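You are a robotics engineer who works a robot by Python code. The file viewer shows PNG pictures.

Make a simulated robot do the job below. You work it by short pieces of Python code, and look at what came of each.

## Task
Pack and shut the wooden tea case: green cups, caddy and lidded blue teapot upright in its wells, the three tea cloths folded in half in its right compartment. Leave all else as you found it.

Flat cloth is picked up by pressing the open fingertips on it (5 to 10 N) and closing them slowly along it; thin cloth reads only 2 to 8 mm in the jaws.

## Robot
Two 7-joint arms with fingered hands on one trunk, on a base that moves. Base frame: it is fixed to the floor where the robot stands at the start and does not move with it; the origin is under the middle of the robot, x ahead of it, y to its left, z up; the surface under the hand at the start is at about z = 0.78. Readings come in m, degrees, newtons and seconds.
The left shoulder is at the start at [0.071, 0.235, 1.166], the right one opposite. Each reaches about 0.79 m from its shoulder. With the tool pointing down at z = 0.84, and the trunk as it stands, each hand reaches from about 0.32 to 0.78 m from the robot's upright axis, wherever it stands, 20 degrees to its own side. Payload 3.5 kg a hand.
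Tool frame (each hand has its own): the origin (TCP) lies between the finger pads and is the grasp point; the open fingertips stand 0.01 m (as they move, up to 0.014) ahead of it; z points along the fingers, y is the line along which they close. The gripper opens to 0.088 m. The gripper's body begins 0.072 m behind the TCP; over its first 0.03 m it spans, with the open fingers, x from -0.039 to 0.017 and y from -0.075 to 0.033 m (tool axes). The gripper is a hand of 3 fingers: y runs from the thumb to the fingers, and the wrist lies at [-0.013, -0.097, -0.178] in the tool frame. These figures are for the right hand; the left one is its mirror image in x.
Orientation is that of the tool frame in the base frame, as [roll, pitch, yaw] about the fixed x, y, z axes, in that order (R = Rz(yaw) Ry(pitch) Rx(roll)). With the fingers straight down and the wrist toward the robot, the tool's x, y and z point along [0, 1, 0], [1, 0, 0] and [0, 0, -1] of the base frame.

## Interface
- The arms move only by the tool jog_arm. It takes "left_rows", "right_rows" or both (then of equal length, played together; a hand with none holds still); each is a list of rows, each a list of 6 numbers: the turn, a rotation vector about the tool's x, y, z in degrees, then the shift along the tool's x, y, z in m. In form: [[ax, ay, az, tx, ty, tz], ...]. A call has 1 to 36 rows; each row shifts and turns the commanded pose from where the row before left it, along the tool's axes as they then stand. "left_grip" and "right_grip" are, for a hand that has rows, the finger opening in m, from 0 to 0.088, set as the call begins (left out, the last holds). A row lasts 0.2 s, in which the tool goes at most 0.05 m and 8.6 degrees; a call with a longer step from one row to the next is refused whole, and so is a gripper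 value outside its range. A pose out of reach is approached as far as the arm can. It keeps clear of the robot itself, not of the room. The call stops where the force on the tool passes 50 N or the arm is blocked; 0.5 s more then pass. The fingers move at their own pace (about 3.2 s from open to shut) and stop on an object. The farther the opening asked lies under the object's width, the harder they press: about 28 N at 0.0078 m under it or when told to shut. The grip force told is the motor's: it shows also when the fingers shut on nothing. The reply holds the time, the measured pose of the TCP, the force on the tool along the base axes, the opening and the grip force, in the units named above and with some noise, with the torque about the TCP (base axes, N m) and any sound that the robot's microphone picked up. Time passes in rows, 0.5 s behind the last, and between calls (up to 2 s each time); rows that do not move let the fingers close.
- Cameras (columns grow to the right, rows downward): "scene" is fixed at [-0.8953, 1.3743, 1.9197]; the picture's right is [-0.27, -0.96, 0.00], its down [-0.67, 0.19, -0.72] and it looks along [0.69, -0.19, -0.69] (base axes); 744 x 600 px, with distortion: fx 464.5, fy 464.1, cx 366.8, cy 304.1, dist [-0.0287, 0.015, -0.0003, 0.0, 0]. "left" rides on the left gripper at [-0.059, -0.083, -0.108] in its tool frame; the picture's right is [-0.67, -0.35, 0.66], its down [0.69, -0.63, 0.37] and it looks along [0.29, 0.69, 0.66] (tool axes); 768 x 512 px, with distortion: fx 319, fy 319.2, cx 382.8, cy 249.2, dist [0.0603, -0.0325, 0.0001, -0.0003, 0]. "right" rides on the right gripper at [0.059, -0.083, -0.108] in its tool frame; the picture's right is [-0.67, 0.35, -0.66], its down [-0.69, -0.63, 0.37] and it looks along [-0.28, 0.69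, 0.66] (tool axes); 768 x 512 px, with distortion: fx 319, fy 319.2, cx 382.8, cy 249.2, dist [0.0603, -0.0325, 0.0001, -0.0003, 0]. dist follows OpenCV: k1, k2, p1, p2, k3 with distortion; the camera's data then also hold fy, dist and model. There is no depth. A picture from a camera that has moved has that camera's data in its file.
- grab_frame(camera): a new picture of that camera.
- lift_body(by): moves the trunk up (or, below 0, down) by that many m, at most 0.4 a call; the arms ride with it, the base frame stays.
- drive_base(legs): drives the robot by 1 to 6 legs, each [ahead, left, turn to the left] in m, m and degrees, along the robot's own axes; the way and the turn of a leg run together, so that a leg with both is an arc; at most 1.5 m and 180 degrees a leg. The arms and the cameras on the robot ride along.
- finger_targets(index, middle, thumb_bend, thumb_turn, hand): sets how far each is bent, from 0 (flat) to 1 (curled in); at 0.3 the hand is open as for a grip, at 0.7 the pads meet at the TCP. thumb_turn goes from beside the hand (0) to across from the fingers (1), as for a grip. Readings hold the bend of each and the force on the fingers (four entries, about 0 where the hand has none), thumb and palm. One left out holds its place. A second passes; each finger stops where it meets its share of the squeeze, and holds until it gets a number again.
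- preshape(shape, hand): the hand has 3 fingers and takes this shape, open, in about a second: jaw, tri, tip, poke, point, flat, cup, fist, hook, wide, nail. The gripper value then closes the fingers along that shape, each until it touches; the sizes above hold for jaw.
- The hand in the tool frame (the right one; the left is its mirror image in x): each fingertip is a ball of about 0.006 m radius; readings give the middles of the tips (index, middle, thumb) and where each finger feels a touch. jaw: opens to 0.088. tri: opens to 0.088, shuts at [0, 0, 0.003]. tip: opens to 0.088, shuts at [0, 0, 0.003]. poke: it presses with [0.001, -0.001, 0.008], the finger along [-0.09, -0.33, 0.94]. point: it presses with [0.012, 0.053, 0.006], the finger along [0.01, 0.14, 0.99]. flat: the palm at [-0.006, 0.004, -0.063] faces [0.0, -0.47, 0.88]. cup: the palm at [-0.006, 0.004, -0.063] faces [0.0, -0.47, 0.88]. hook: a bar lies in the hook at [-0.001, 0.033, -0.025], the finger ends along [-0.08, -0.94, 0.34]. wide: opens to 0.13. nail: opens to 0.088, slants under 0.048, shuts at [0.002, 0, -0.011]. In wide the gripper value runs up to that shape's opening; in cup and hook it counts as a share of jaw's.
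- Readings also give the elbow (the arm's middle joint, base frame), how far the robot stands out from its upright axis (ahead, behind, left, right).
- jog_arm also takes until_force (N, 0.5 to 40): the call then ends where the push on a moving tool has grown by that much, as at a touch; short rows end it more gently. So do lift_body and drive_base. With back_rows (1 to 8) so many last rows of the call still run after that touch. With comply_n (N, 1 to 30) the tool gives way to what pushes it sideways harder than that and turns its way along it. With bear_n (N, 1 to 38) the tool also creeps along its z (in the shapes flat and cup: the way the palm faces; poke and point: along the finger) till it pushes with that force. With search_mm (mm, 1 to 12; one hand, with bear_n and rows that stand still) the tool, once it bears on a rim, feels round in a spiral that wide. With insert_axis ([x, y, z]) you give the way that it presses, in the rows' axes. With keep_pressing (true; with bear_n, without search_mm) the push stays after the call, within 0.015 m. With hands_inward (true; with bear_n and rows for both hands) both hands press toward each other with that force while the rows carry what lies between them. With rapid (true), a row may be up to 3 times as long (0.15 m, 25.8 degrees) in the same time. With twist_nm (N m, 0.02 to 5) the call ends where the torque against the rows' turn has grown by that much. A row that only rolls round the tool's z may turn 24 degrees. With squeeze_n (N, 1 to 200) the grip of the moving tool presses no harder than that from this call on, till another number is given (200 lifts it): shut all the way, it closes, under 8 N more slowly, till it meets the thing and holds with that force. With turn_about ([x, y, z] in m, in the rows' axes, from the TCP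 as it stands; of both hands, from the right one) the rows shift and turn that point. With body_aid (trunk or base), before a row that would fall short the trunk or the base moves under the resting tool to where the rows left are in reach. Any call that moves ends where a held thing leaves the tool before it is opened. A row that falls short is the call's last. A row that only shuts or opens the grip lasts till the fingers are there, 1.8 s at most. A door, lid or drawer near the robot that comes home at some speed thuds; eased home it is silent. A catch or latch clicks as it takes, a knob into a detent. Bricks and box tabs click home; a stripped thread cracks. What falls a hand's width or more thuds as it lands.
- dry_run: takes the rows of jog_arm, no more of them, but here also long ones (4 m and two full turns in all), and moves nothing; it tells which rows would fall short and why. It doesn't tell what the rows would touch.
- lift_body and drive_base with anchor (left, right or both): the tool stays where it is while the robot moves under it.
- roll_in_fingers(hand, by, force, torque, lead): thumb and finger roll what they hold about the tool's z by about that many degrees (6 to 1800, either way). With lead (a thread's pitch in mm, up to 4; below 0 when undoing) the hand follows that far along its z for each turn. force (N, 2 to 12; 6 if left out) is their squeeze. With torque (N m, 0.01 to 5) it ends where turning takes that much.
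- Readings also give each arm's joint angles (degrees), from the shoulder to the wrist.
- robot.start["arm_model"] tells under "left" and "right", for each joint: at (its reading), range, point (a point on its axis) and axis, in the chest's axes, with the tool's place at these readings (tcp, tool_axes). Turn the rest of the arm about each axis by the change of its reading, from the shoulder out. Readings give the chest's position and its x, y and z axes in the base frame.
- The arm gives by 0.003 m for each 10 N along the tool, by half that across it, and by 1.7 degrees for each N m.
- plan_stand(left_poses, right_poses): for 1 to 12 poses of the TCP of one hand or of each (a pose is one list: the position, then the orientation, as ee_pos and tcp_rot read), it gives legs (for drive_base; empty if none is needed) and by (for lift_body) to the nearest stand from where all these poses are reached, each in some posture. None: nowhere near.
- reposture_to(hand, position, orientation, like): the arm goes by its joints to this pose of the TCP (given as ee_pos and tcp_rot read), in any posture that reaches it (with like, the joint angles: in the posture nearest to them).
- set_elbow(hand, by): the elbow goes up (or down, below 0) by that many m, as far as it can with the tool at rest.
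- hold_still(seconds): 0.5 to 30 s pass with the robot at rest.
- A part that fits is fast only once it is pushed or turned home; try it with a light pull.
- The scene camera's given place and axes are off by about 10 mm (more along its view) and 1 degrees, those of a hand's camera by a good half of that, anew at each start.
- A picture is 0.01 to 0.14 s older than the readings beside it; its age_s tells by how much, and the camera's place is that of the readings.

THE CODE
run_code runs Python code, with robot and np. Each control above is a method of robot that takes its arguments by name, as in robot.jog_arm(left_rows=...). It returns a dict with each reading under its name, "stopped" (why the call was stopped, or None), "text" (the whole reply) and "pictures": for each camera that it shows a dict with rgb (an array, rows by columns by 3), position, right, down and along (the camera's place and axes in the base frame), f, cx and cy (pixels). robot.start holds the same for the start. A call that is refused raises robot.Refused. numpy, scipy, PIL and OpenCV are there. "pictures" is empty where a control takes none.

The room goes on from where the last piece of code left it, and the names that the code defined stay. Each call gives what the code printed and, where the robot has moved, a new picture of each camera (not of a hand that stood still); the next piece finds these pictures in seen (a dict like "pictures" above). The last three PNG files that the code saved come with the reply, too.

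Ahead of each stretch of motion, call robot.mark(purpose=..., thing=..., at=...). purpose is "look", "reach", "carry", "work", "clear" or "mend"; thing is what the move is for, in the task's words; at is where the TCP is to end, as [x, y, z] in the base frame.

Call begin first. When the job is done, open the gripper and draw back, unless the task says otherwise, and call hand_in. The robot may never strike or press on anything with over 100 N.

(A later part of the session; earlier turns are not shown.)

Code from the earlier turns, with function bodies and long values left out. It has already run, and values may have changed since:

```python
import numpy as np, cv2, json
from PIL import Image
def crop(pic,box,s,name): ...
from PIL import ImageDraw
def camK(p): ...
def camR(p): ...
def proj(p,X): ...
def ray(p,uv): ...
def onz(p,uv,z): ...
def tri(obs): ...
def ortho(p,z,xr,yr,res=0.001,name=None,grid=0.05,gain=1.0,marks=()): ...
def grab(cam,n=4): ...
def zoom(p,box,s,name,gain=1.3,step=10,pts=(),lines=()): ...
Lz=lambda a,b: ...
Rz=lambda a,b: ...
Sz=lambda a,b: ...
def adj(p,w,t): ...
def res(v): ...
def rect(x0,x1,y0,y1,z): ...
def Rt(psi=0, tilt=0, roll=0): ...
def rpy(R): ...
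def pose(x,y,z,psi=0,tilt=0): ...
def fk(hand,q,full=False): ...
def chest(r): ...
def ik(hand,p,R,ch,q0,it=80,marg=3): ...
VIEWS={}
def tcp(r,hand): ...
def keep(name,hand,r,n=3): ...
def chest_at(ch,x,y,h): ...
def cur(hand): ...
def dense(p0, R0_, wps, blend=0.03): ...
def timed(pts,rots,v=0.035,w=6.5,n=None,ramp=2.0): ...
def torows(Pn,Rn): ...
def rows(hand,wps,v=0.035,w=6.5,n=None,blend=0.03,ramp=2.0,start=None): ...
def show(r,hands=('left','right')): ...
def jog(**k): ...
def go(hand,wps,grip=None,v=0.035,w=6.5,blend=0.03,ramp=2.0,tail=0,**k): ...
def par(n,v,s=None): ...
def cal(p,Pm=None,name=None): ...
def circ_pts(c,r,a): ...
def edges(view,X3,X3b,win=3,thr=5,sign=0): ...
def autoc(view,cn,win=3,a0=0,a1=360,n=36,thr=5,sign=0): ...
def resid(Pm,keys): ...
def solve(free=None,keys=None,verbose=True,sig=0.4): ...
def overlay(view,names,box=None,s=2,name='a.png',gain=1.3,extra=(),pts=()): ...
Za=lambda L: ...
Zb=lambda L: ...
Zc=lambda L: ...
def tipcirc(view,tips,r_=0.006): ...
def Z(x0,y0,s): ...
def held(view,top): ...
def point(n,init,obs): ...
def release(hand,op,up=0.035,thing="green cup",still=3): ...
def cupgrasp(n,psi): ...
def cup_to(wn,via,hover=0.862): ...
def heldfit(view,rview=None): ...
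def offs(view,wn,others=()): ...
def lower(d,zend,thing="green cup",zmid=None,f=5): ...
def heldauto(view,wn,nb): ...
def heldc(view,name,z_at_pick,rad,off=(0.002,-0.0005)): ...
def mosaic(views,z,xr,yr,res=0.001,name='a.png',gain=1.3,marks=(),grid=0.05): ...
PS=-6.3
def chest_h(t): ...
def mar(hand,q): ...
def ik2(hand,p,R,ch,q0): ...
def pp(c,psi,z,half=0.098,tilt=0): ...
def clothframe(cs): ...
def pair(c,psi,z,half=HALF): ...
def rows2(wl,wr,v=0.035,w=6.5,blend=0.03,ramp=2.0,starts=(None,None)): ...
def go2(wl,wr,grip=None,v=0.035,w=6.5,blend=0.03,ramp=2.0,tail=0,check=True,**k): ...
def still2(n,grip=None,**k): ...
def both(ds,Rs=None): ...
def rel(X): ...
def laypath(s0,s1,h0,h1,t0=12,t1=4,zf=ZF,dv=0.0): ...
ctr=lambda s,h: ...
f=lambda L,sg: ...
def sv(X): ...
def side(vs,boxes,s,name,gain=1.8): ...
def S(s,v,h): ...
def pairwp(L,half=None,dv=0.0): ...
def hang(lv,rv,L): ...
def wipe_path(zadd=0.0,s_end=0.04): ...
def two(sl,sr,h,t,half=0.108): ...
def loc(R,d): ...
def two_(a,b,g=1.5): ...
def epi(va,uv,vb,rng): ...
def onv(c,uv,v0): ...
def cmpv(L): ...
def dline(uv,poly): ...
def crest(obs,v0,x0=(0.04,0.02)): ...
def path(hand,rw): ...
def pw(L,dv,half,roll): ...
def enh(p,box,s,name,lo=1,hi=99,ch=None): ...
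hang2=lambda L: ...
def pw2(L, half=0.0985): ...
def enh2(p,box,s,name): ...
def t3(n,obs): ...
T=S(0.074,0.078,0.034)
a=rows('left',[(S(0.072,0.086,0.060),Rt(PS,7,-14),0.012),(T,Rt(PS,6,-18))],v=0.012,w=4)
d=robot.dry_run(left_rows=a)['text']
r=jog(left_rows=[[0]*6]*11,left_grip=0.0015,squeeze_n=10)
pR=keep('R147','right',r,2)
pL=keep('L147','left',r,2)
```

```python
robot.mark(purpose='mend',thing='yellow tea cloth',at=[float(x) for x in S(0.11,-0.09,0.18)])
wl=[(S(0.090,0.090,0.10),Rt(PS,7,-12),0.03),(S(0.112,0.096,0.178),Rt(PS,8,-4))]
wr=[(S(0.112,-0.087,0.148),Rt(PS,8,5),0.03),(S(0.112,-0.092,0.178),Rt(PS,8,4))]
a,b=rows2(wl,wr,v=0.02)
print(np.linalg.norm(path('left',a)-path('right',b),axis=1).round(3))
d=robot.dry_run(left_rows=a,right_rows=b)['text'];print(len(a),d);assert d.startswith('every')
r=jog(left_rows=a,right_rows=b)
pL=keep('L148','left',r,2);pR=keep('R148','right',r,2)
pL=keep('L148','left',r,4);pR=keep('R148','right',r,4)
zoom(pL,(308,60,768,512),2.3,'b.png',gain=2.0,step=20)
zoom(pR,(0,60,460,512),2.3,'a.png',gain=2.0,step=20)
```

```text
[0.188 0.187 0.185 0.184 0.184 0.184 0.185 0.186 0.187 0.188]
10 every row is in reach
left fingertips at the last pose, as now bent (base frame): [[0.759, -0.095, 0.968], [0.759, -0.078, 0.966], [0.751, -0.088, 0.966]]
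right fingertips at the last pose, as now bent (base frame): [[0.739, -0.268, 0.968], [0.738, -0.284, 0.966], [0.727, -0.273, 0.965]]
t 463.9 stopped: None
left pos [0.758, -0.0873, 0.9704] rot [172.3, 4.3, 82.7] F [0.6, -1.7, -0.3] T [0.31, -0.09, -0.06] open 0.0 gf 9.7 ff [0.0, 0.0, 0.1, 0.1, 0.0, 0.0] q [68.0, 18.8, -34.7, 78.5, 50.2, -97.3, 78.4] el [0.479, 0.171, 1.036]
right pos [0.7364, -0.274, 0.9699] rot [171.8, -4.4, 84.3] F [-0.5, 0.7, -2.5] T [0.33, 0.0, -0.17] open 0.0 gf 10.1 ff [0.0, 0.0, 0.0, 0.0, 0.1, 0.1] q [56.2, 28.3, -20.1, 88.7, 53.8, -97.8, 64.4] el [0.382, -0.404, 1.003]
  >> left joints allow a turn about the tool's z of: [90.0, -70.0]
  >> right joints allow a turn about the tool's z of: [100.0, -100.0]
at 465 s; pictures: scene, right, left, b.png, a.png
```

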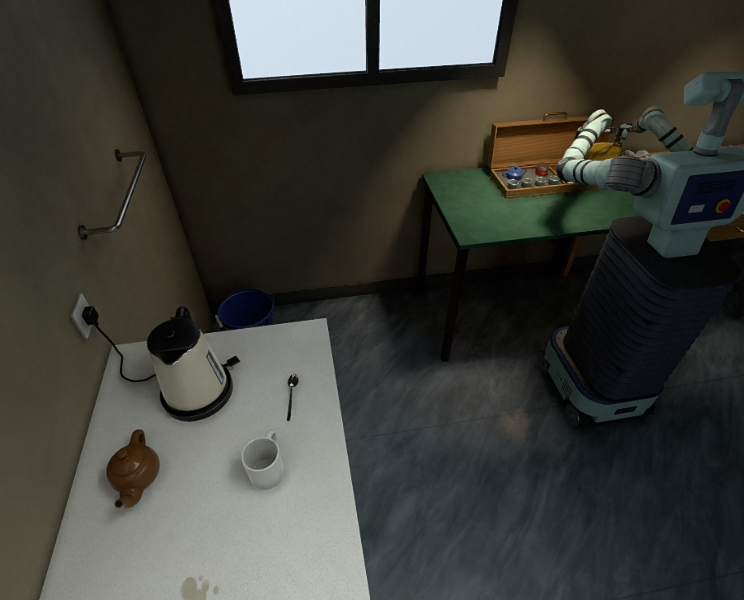

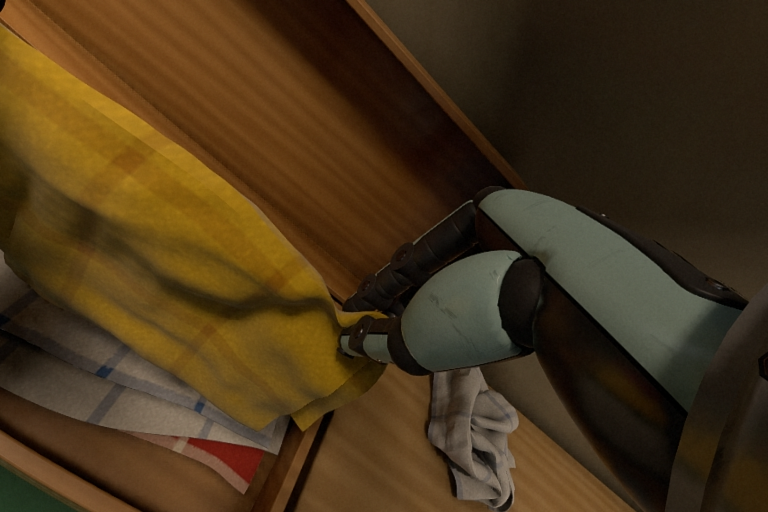

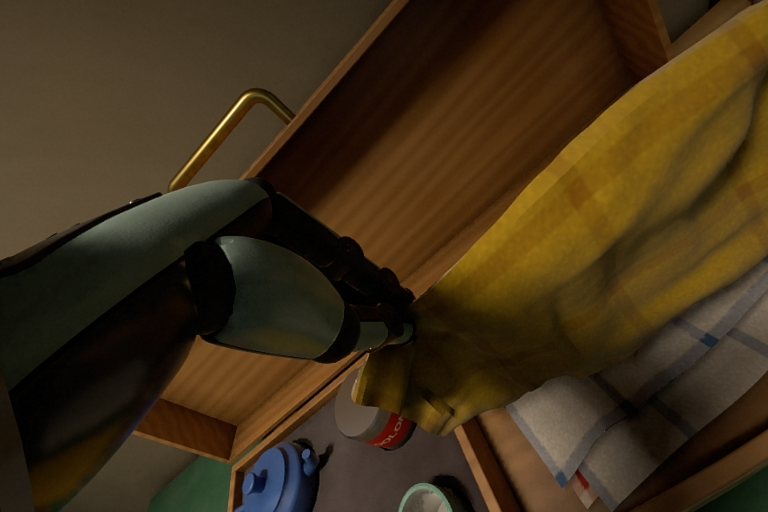

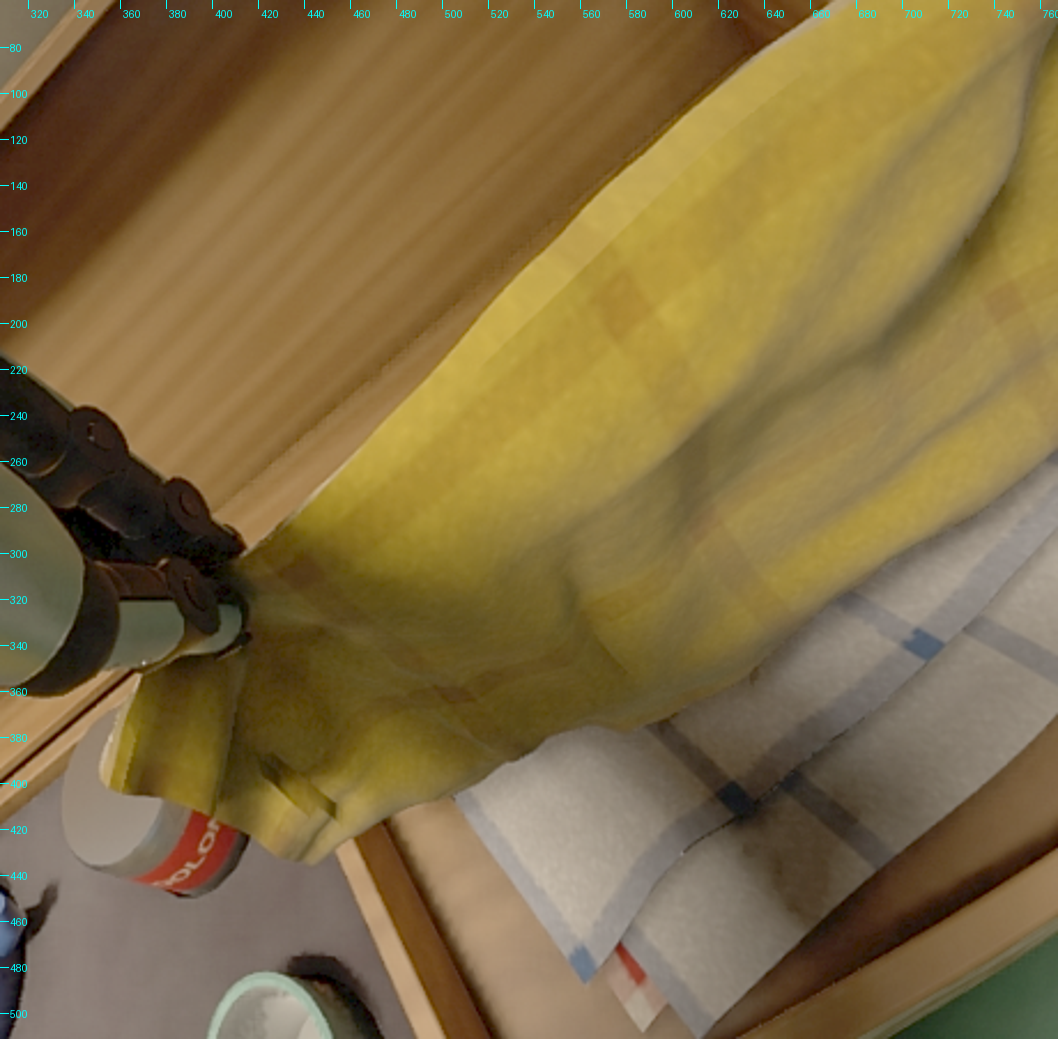

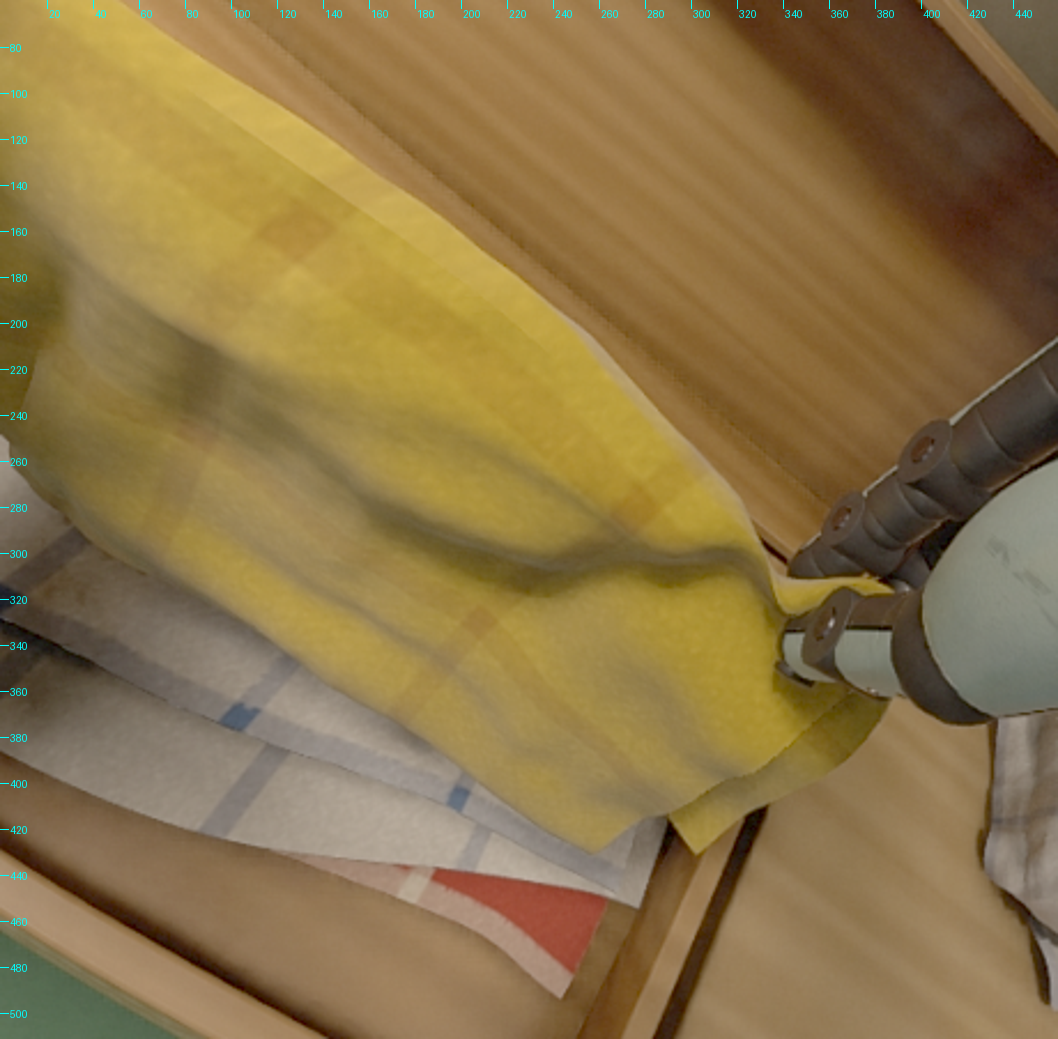

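```python
print(sv(cur('left')[0]), sv(cur('right')[0]))
print([k for k in VIEWS][-10:])
```

```text
[0.111 0.096 0.178] [ 0.112 -0.092  0.178]
['R144', 'L144', 'R145', 'L145', 'R146', 'L146', 'R147', 'L147', 'L148', 'R148']
at 465 s; pictures: none, as the robot has not moved
```

```python
pl=grab('left',4);pr=grab('right',4);ps=grab('scene',4)
for n,p,h in(('L149',pl,'left'),('R149',pr,'right')):
    p['hand']=h;p['tcp']=VIEWS[n[0]+'148']['tcp'];VIEWS[n]=p
zoom(pl,(0,0,768,512),1.6,'a.png',gain=1.3,step=50)
zoom(pr,(0,0,768,512),1.6,'b.png',gain=1.3,step=50)
zoom(ps,(300,120,600,360),4,'c.png',gain=1.3,step=20)
hang('L149','R149',[('half mid',(578,190),(127,158)),('q1 mid',(615,290),(85,247)),('bot mid',(648,330),(62,300)),('q1 right',(743,190),(207,332))])
```

```text
half mid [0.125 0.012 0.179] 1.2
q1 mid [0.127 0.018 0.115] 2.8
bot mid [0.135 0.016 0.078] 0.5
q1 right [ 0.126 -0.045  0.115] 0.3
at 465 s; pictures: a.png, b.png, c.png
```

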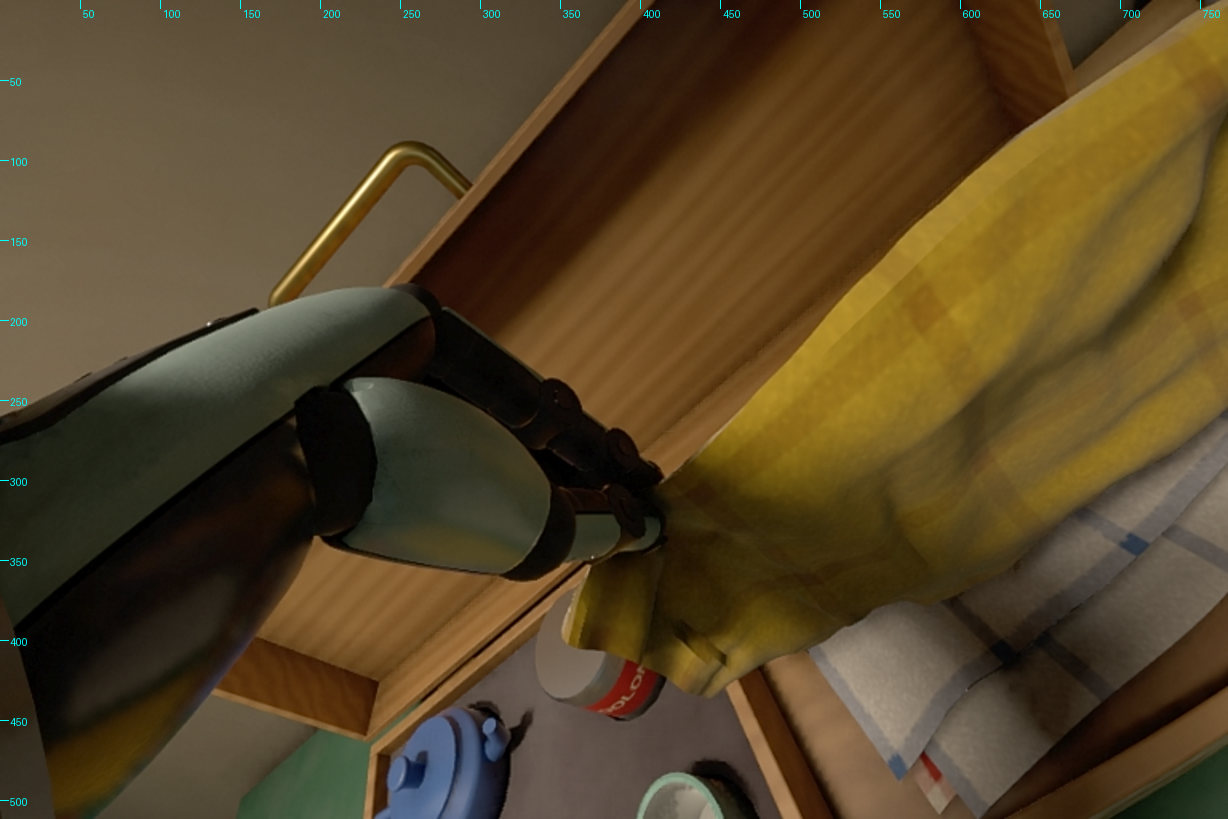

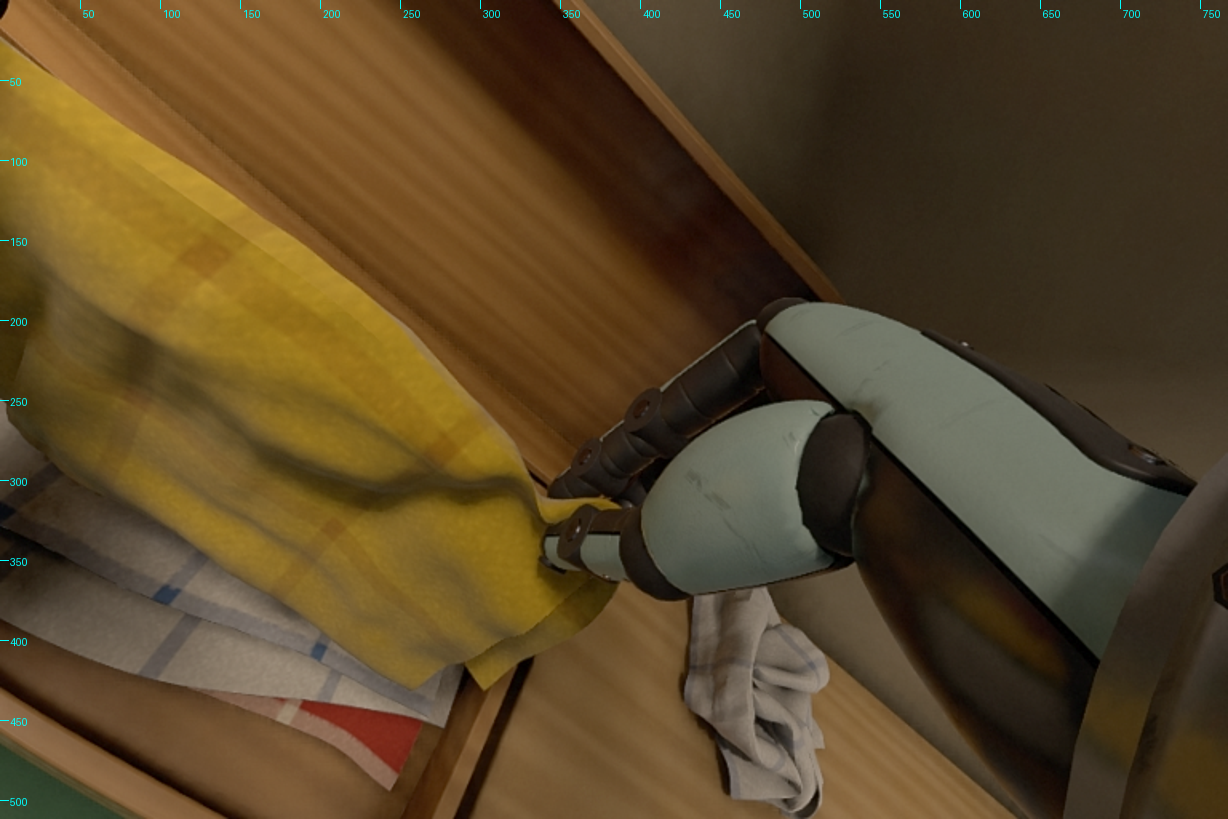

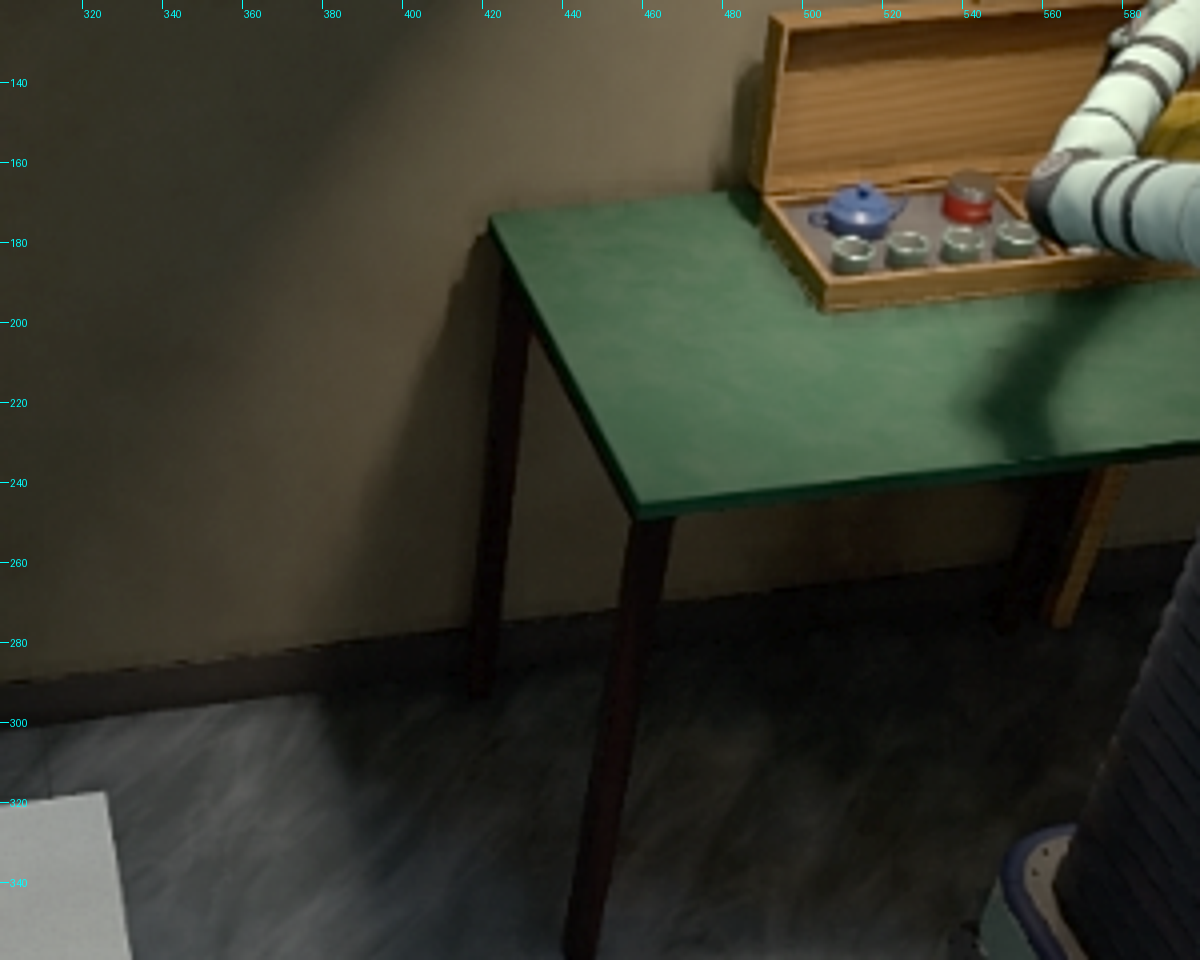

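```python
zoom(VIEWS['L149'],(340,180,768,470),3,'a.png',gain=1.8,step=20)
zoom(VIEWS['R149'],(0,180,420,470),3,'b.png',gain=1.8,step=20)
enh2(VIEWS['R149'],(0,100,420,470),2.6,'c.png')
```

```text
at 465 s; pictures: a.png, b.png, c.png
```

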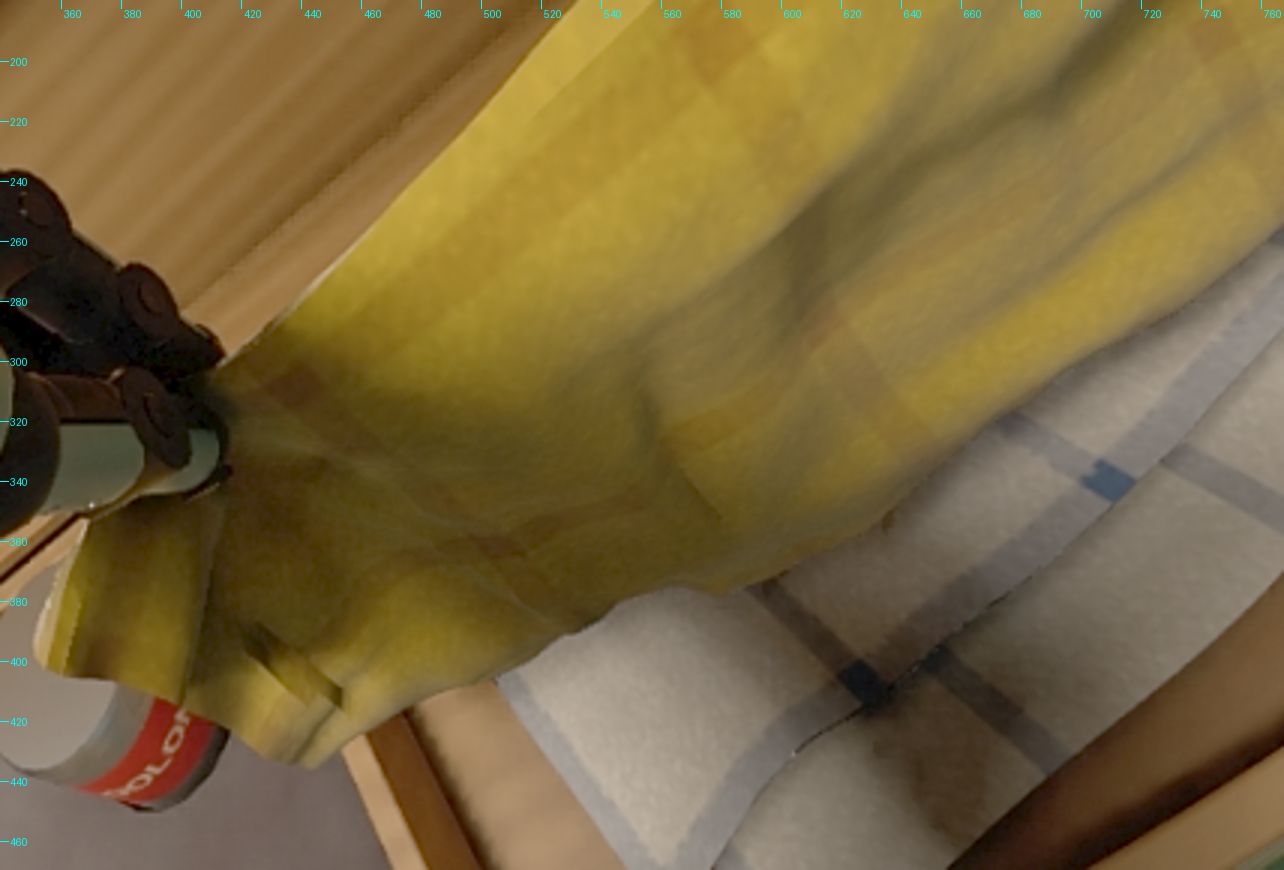

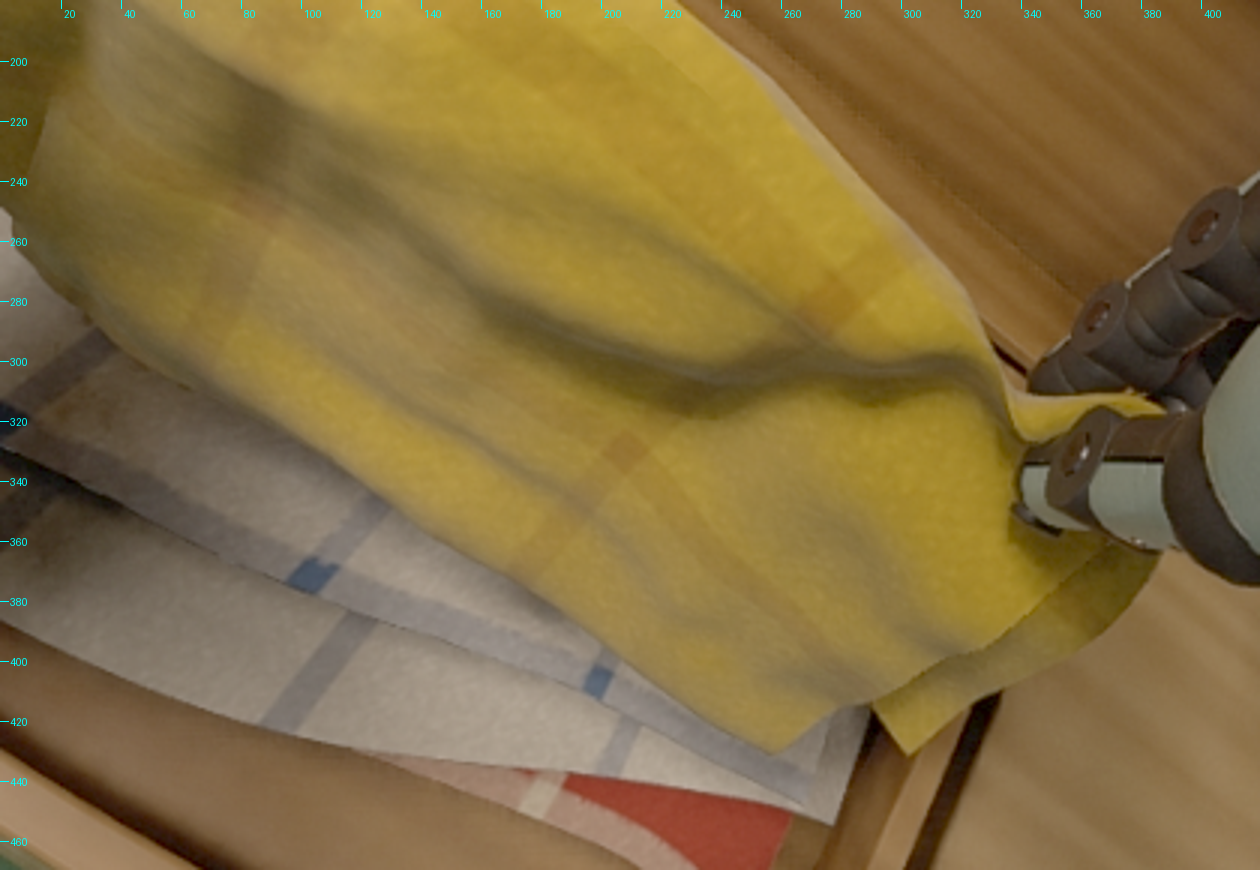

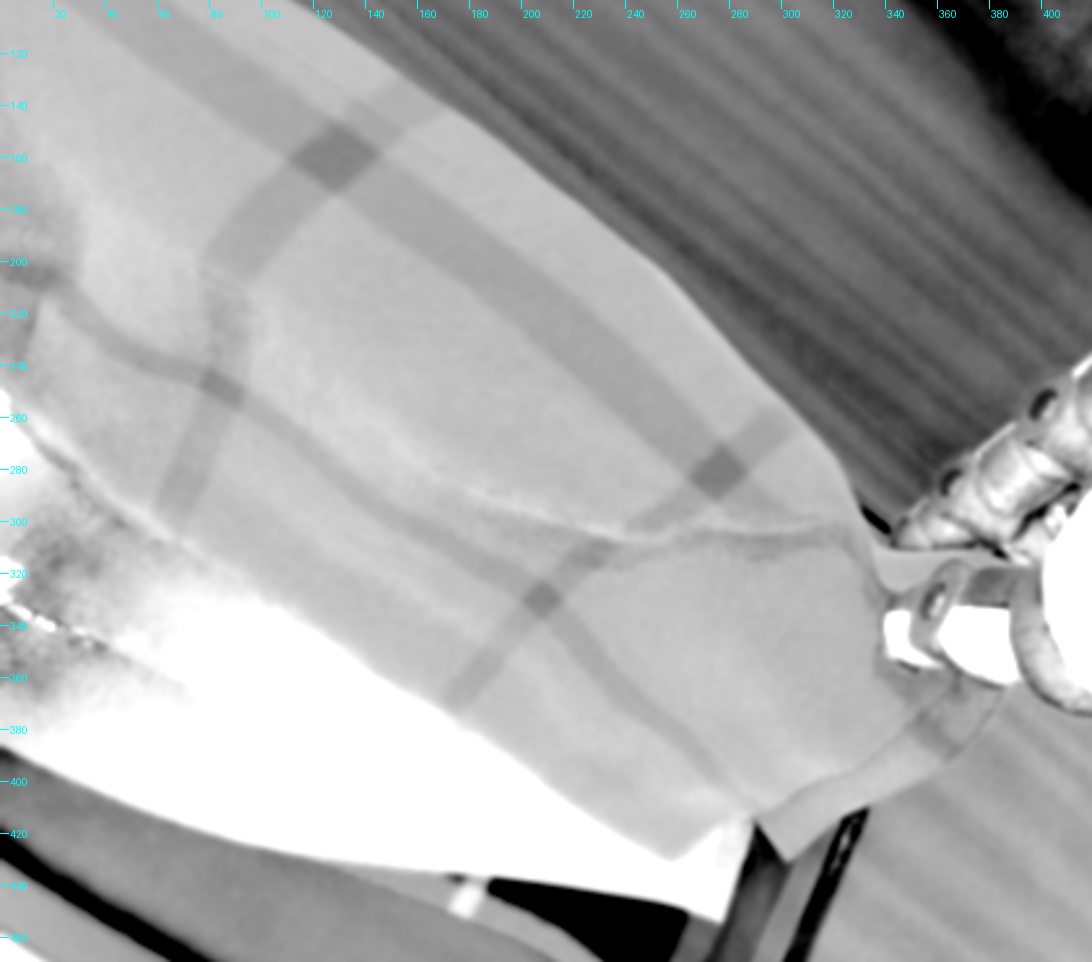

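```python
cl=cal('L149');cr=cal('R149')
for n,uv in [('front corner',(258,430)),('q1 at right edge',(290,412)),('rear corner',(303,431)),('rear q at edge',(363,385)),('front edge under thumb',(368,362))]:
    print(n,[onv(cr,uv,v0) for v0 in(-0.10,-0.11,-0.12,-0.13)])
print('bottom at right stripe',[onv(cr,(174,372),v0) for v0 in(-0.04,-0.045,-0.05)])
for n,uv in [('L corner',(443,435)),('L rear1',(352,398)),('L rear2',(400,414)),('L half x left',(435,308)),('L q1 x left',(505,362)),('L bot x left',(530,390))]:
    print(n,[onv(cl,uv,v0) for v0 in(0.07,0.08,0.11,0.12,0.13,0.14)])
enh2(VIEWS['L149'],(340,130,768,470),3,'c.png')
```

```text
front corner [array([ 0.138, -0.1  ,  0.083]), array([ 0.126, -0.11 ,  0.047]), array([ 0.114, -0.12 ,  0.011]), array([ 0.102, -0.13 , -0.024])]
q1 at right edge [array([ 0.136, -0.1  ,  0.118]), array([ 0.124, -0.11 ,  0.088]), array([ 0.111, -0.12 ,  0.059]), array([ 0.099, -0.13 ,  0.029])]
rear corner [array([ 0.15 , -0.1  ,  0.144]), array([ 0.14 , -0.11 ,  0.119]), array([ 0.13 , -0.12 ,  0.094]), array([ 0.121, -0.13 ,  0.069])]
rear q at edge [array([ 0.14, -0.1 ,  0.18]), array([ 0.128, -0.11 ,  0.161]), array([ 0.117, -0.12 ,  0.143]), array([ 0.105, -0.13 ,  0.125])]
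front edge under thumb [array([ 0.129, -0.1  ,  0.177]), array([ 0.115, -0.11 ,  0.159]), array([ 0.102, -0.12 ,  0.14 ]), array([ 0.088, -0.13 ,  0.121])]
bottom at right stripe [array([ 0.51 , -0.04 ,  1.178]), array([ 0.194, -0.045,  0.253]), array([-0.121, -0.05 , -0.672])]
L corner [array([0.185, 0.07 , 0.226]), array([0.176, 0.08 , 0.205]), array([0.149, 0.11 , 0.142]), array([0.14 , 0.12 , 0.121]), array([0.131, 0.13 , 0.1  ]), array([0.122, 0.14 , 0.079])]
L rear1 [array([0.184, 0.07 , 0.246]), array([0.175, 0.08 , 0.233]), array([0.147, 0.11 , 0.195]), array([0.137, 0.12 , 0.183]), array([0.128, 0.13 , 0.17 ]), array([0.118, 0.14 , 0.158])]
L rear2 [array([0.184, 0.07 , 0.236]), array([0.174, 0.08 , 0.22 ]), array([0.146, 0.11 , 0.17 ]), array([0.137, 0.12 , 0.153]), array([0.127, 0.13 , 0.136]), array([0.118, 0.14 , 0.12 ])]
L half x left [array([0.141, 0.07 , 0.197]), array([0.113, 0.08 , 0.163]), array([0.028, 0.11 , 0.061]), array([-0.001,  0.12 ,  0.027]), array([-0.029,  0.13 , -0.007]), array([-0.057,  0.14 , -0.041])]
L q1 x left [array([0.144, 0.07 , 0.15 ]), array([0.116, 0.08 , 0.095]), array([ 0.034,  0.11 , -0.07 ]), array([ 0.007,  0.12 , -0.125]), array([-0.02,  0.13, -0.18]), array([-0.048,  0.14 , -0.235])]
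L bot x left [array([0.152, 0.07 , 0.14 ]), array([0.129, 0.08 , 0.081]), array([ 0.059,  0.11 , -0.098]), array([ 0.035,  0.12 , -0.158]), array([ 0.012,  0.13 , -0.217]), array([-0.012,  0.14 , -0.277])]
at 465 s; pictures: c.png
```

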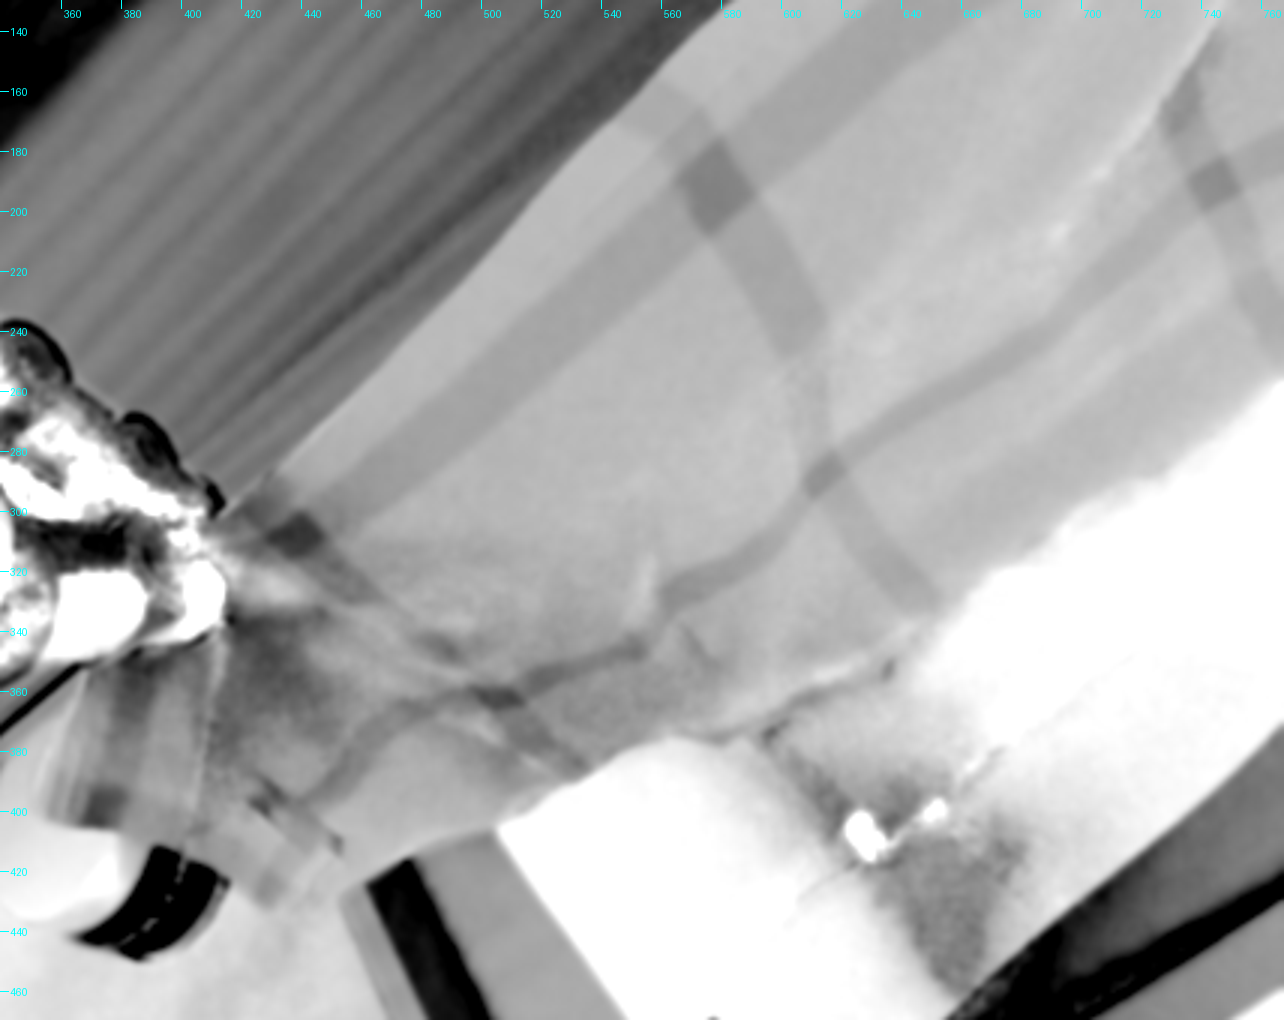

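```python
def sheet(names,name,gain=1.6,cols=2,sc=0.9):
    ims=[]
    for n in names:
        a=VIEWS[n]['rgb'];a=(255*(a/255.)**(1/gain)).astype(np.uint8)
        I=Image.fromarray(a).resize((int(768*sc),int(512*sc)),Image.LANCZOS);ImageDraw.Draw(I).text((5,5),n+' '+str(sv(VIEWS[n]['tcp'][0])),fill=(0,255,255));ims.append(I)
    rws=(len(ims)+cols-1)//cols;W,H=ims[0].size
    o=Image.new('RGB',(W*cols,H*rws))
    for i,I in enumerate(ims):o.paste(I,((i%cols)*W,(i//cols)*H))
    o.save(name)
print([k for k in VIEWS][-30:])
sheet(['L140','R140','L141','R141','L142','R142'],'a.png')
sheet(['L143','R143','L144','R144','L145','R145'],'b.png')
sheet(['L146','R146','L147','R147','L148','R148'],'c.png')
```

```text
['R134', 'L135', 'R135', 'L136', 'R136', 'L137', 'R137', 'L138', 'R138', 'L139', 'L140', 'R140', 'L141', 'R141', 'L142', 'R142', 'R143', 'L143', 'R144', 'L144', 'R145', 'L145', 'R146', 'L146', 'R147', 'L147', 'L148', 'R148', 'L149', 'R149']
at 465 s; pictures: a.png, b.png, c.png
```

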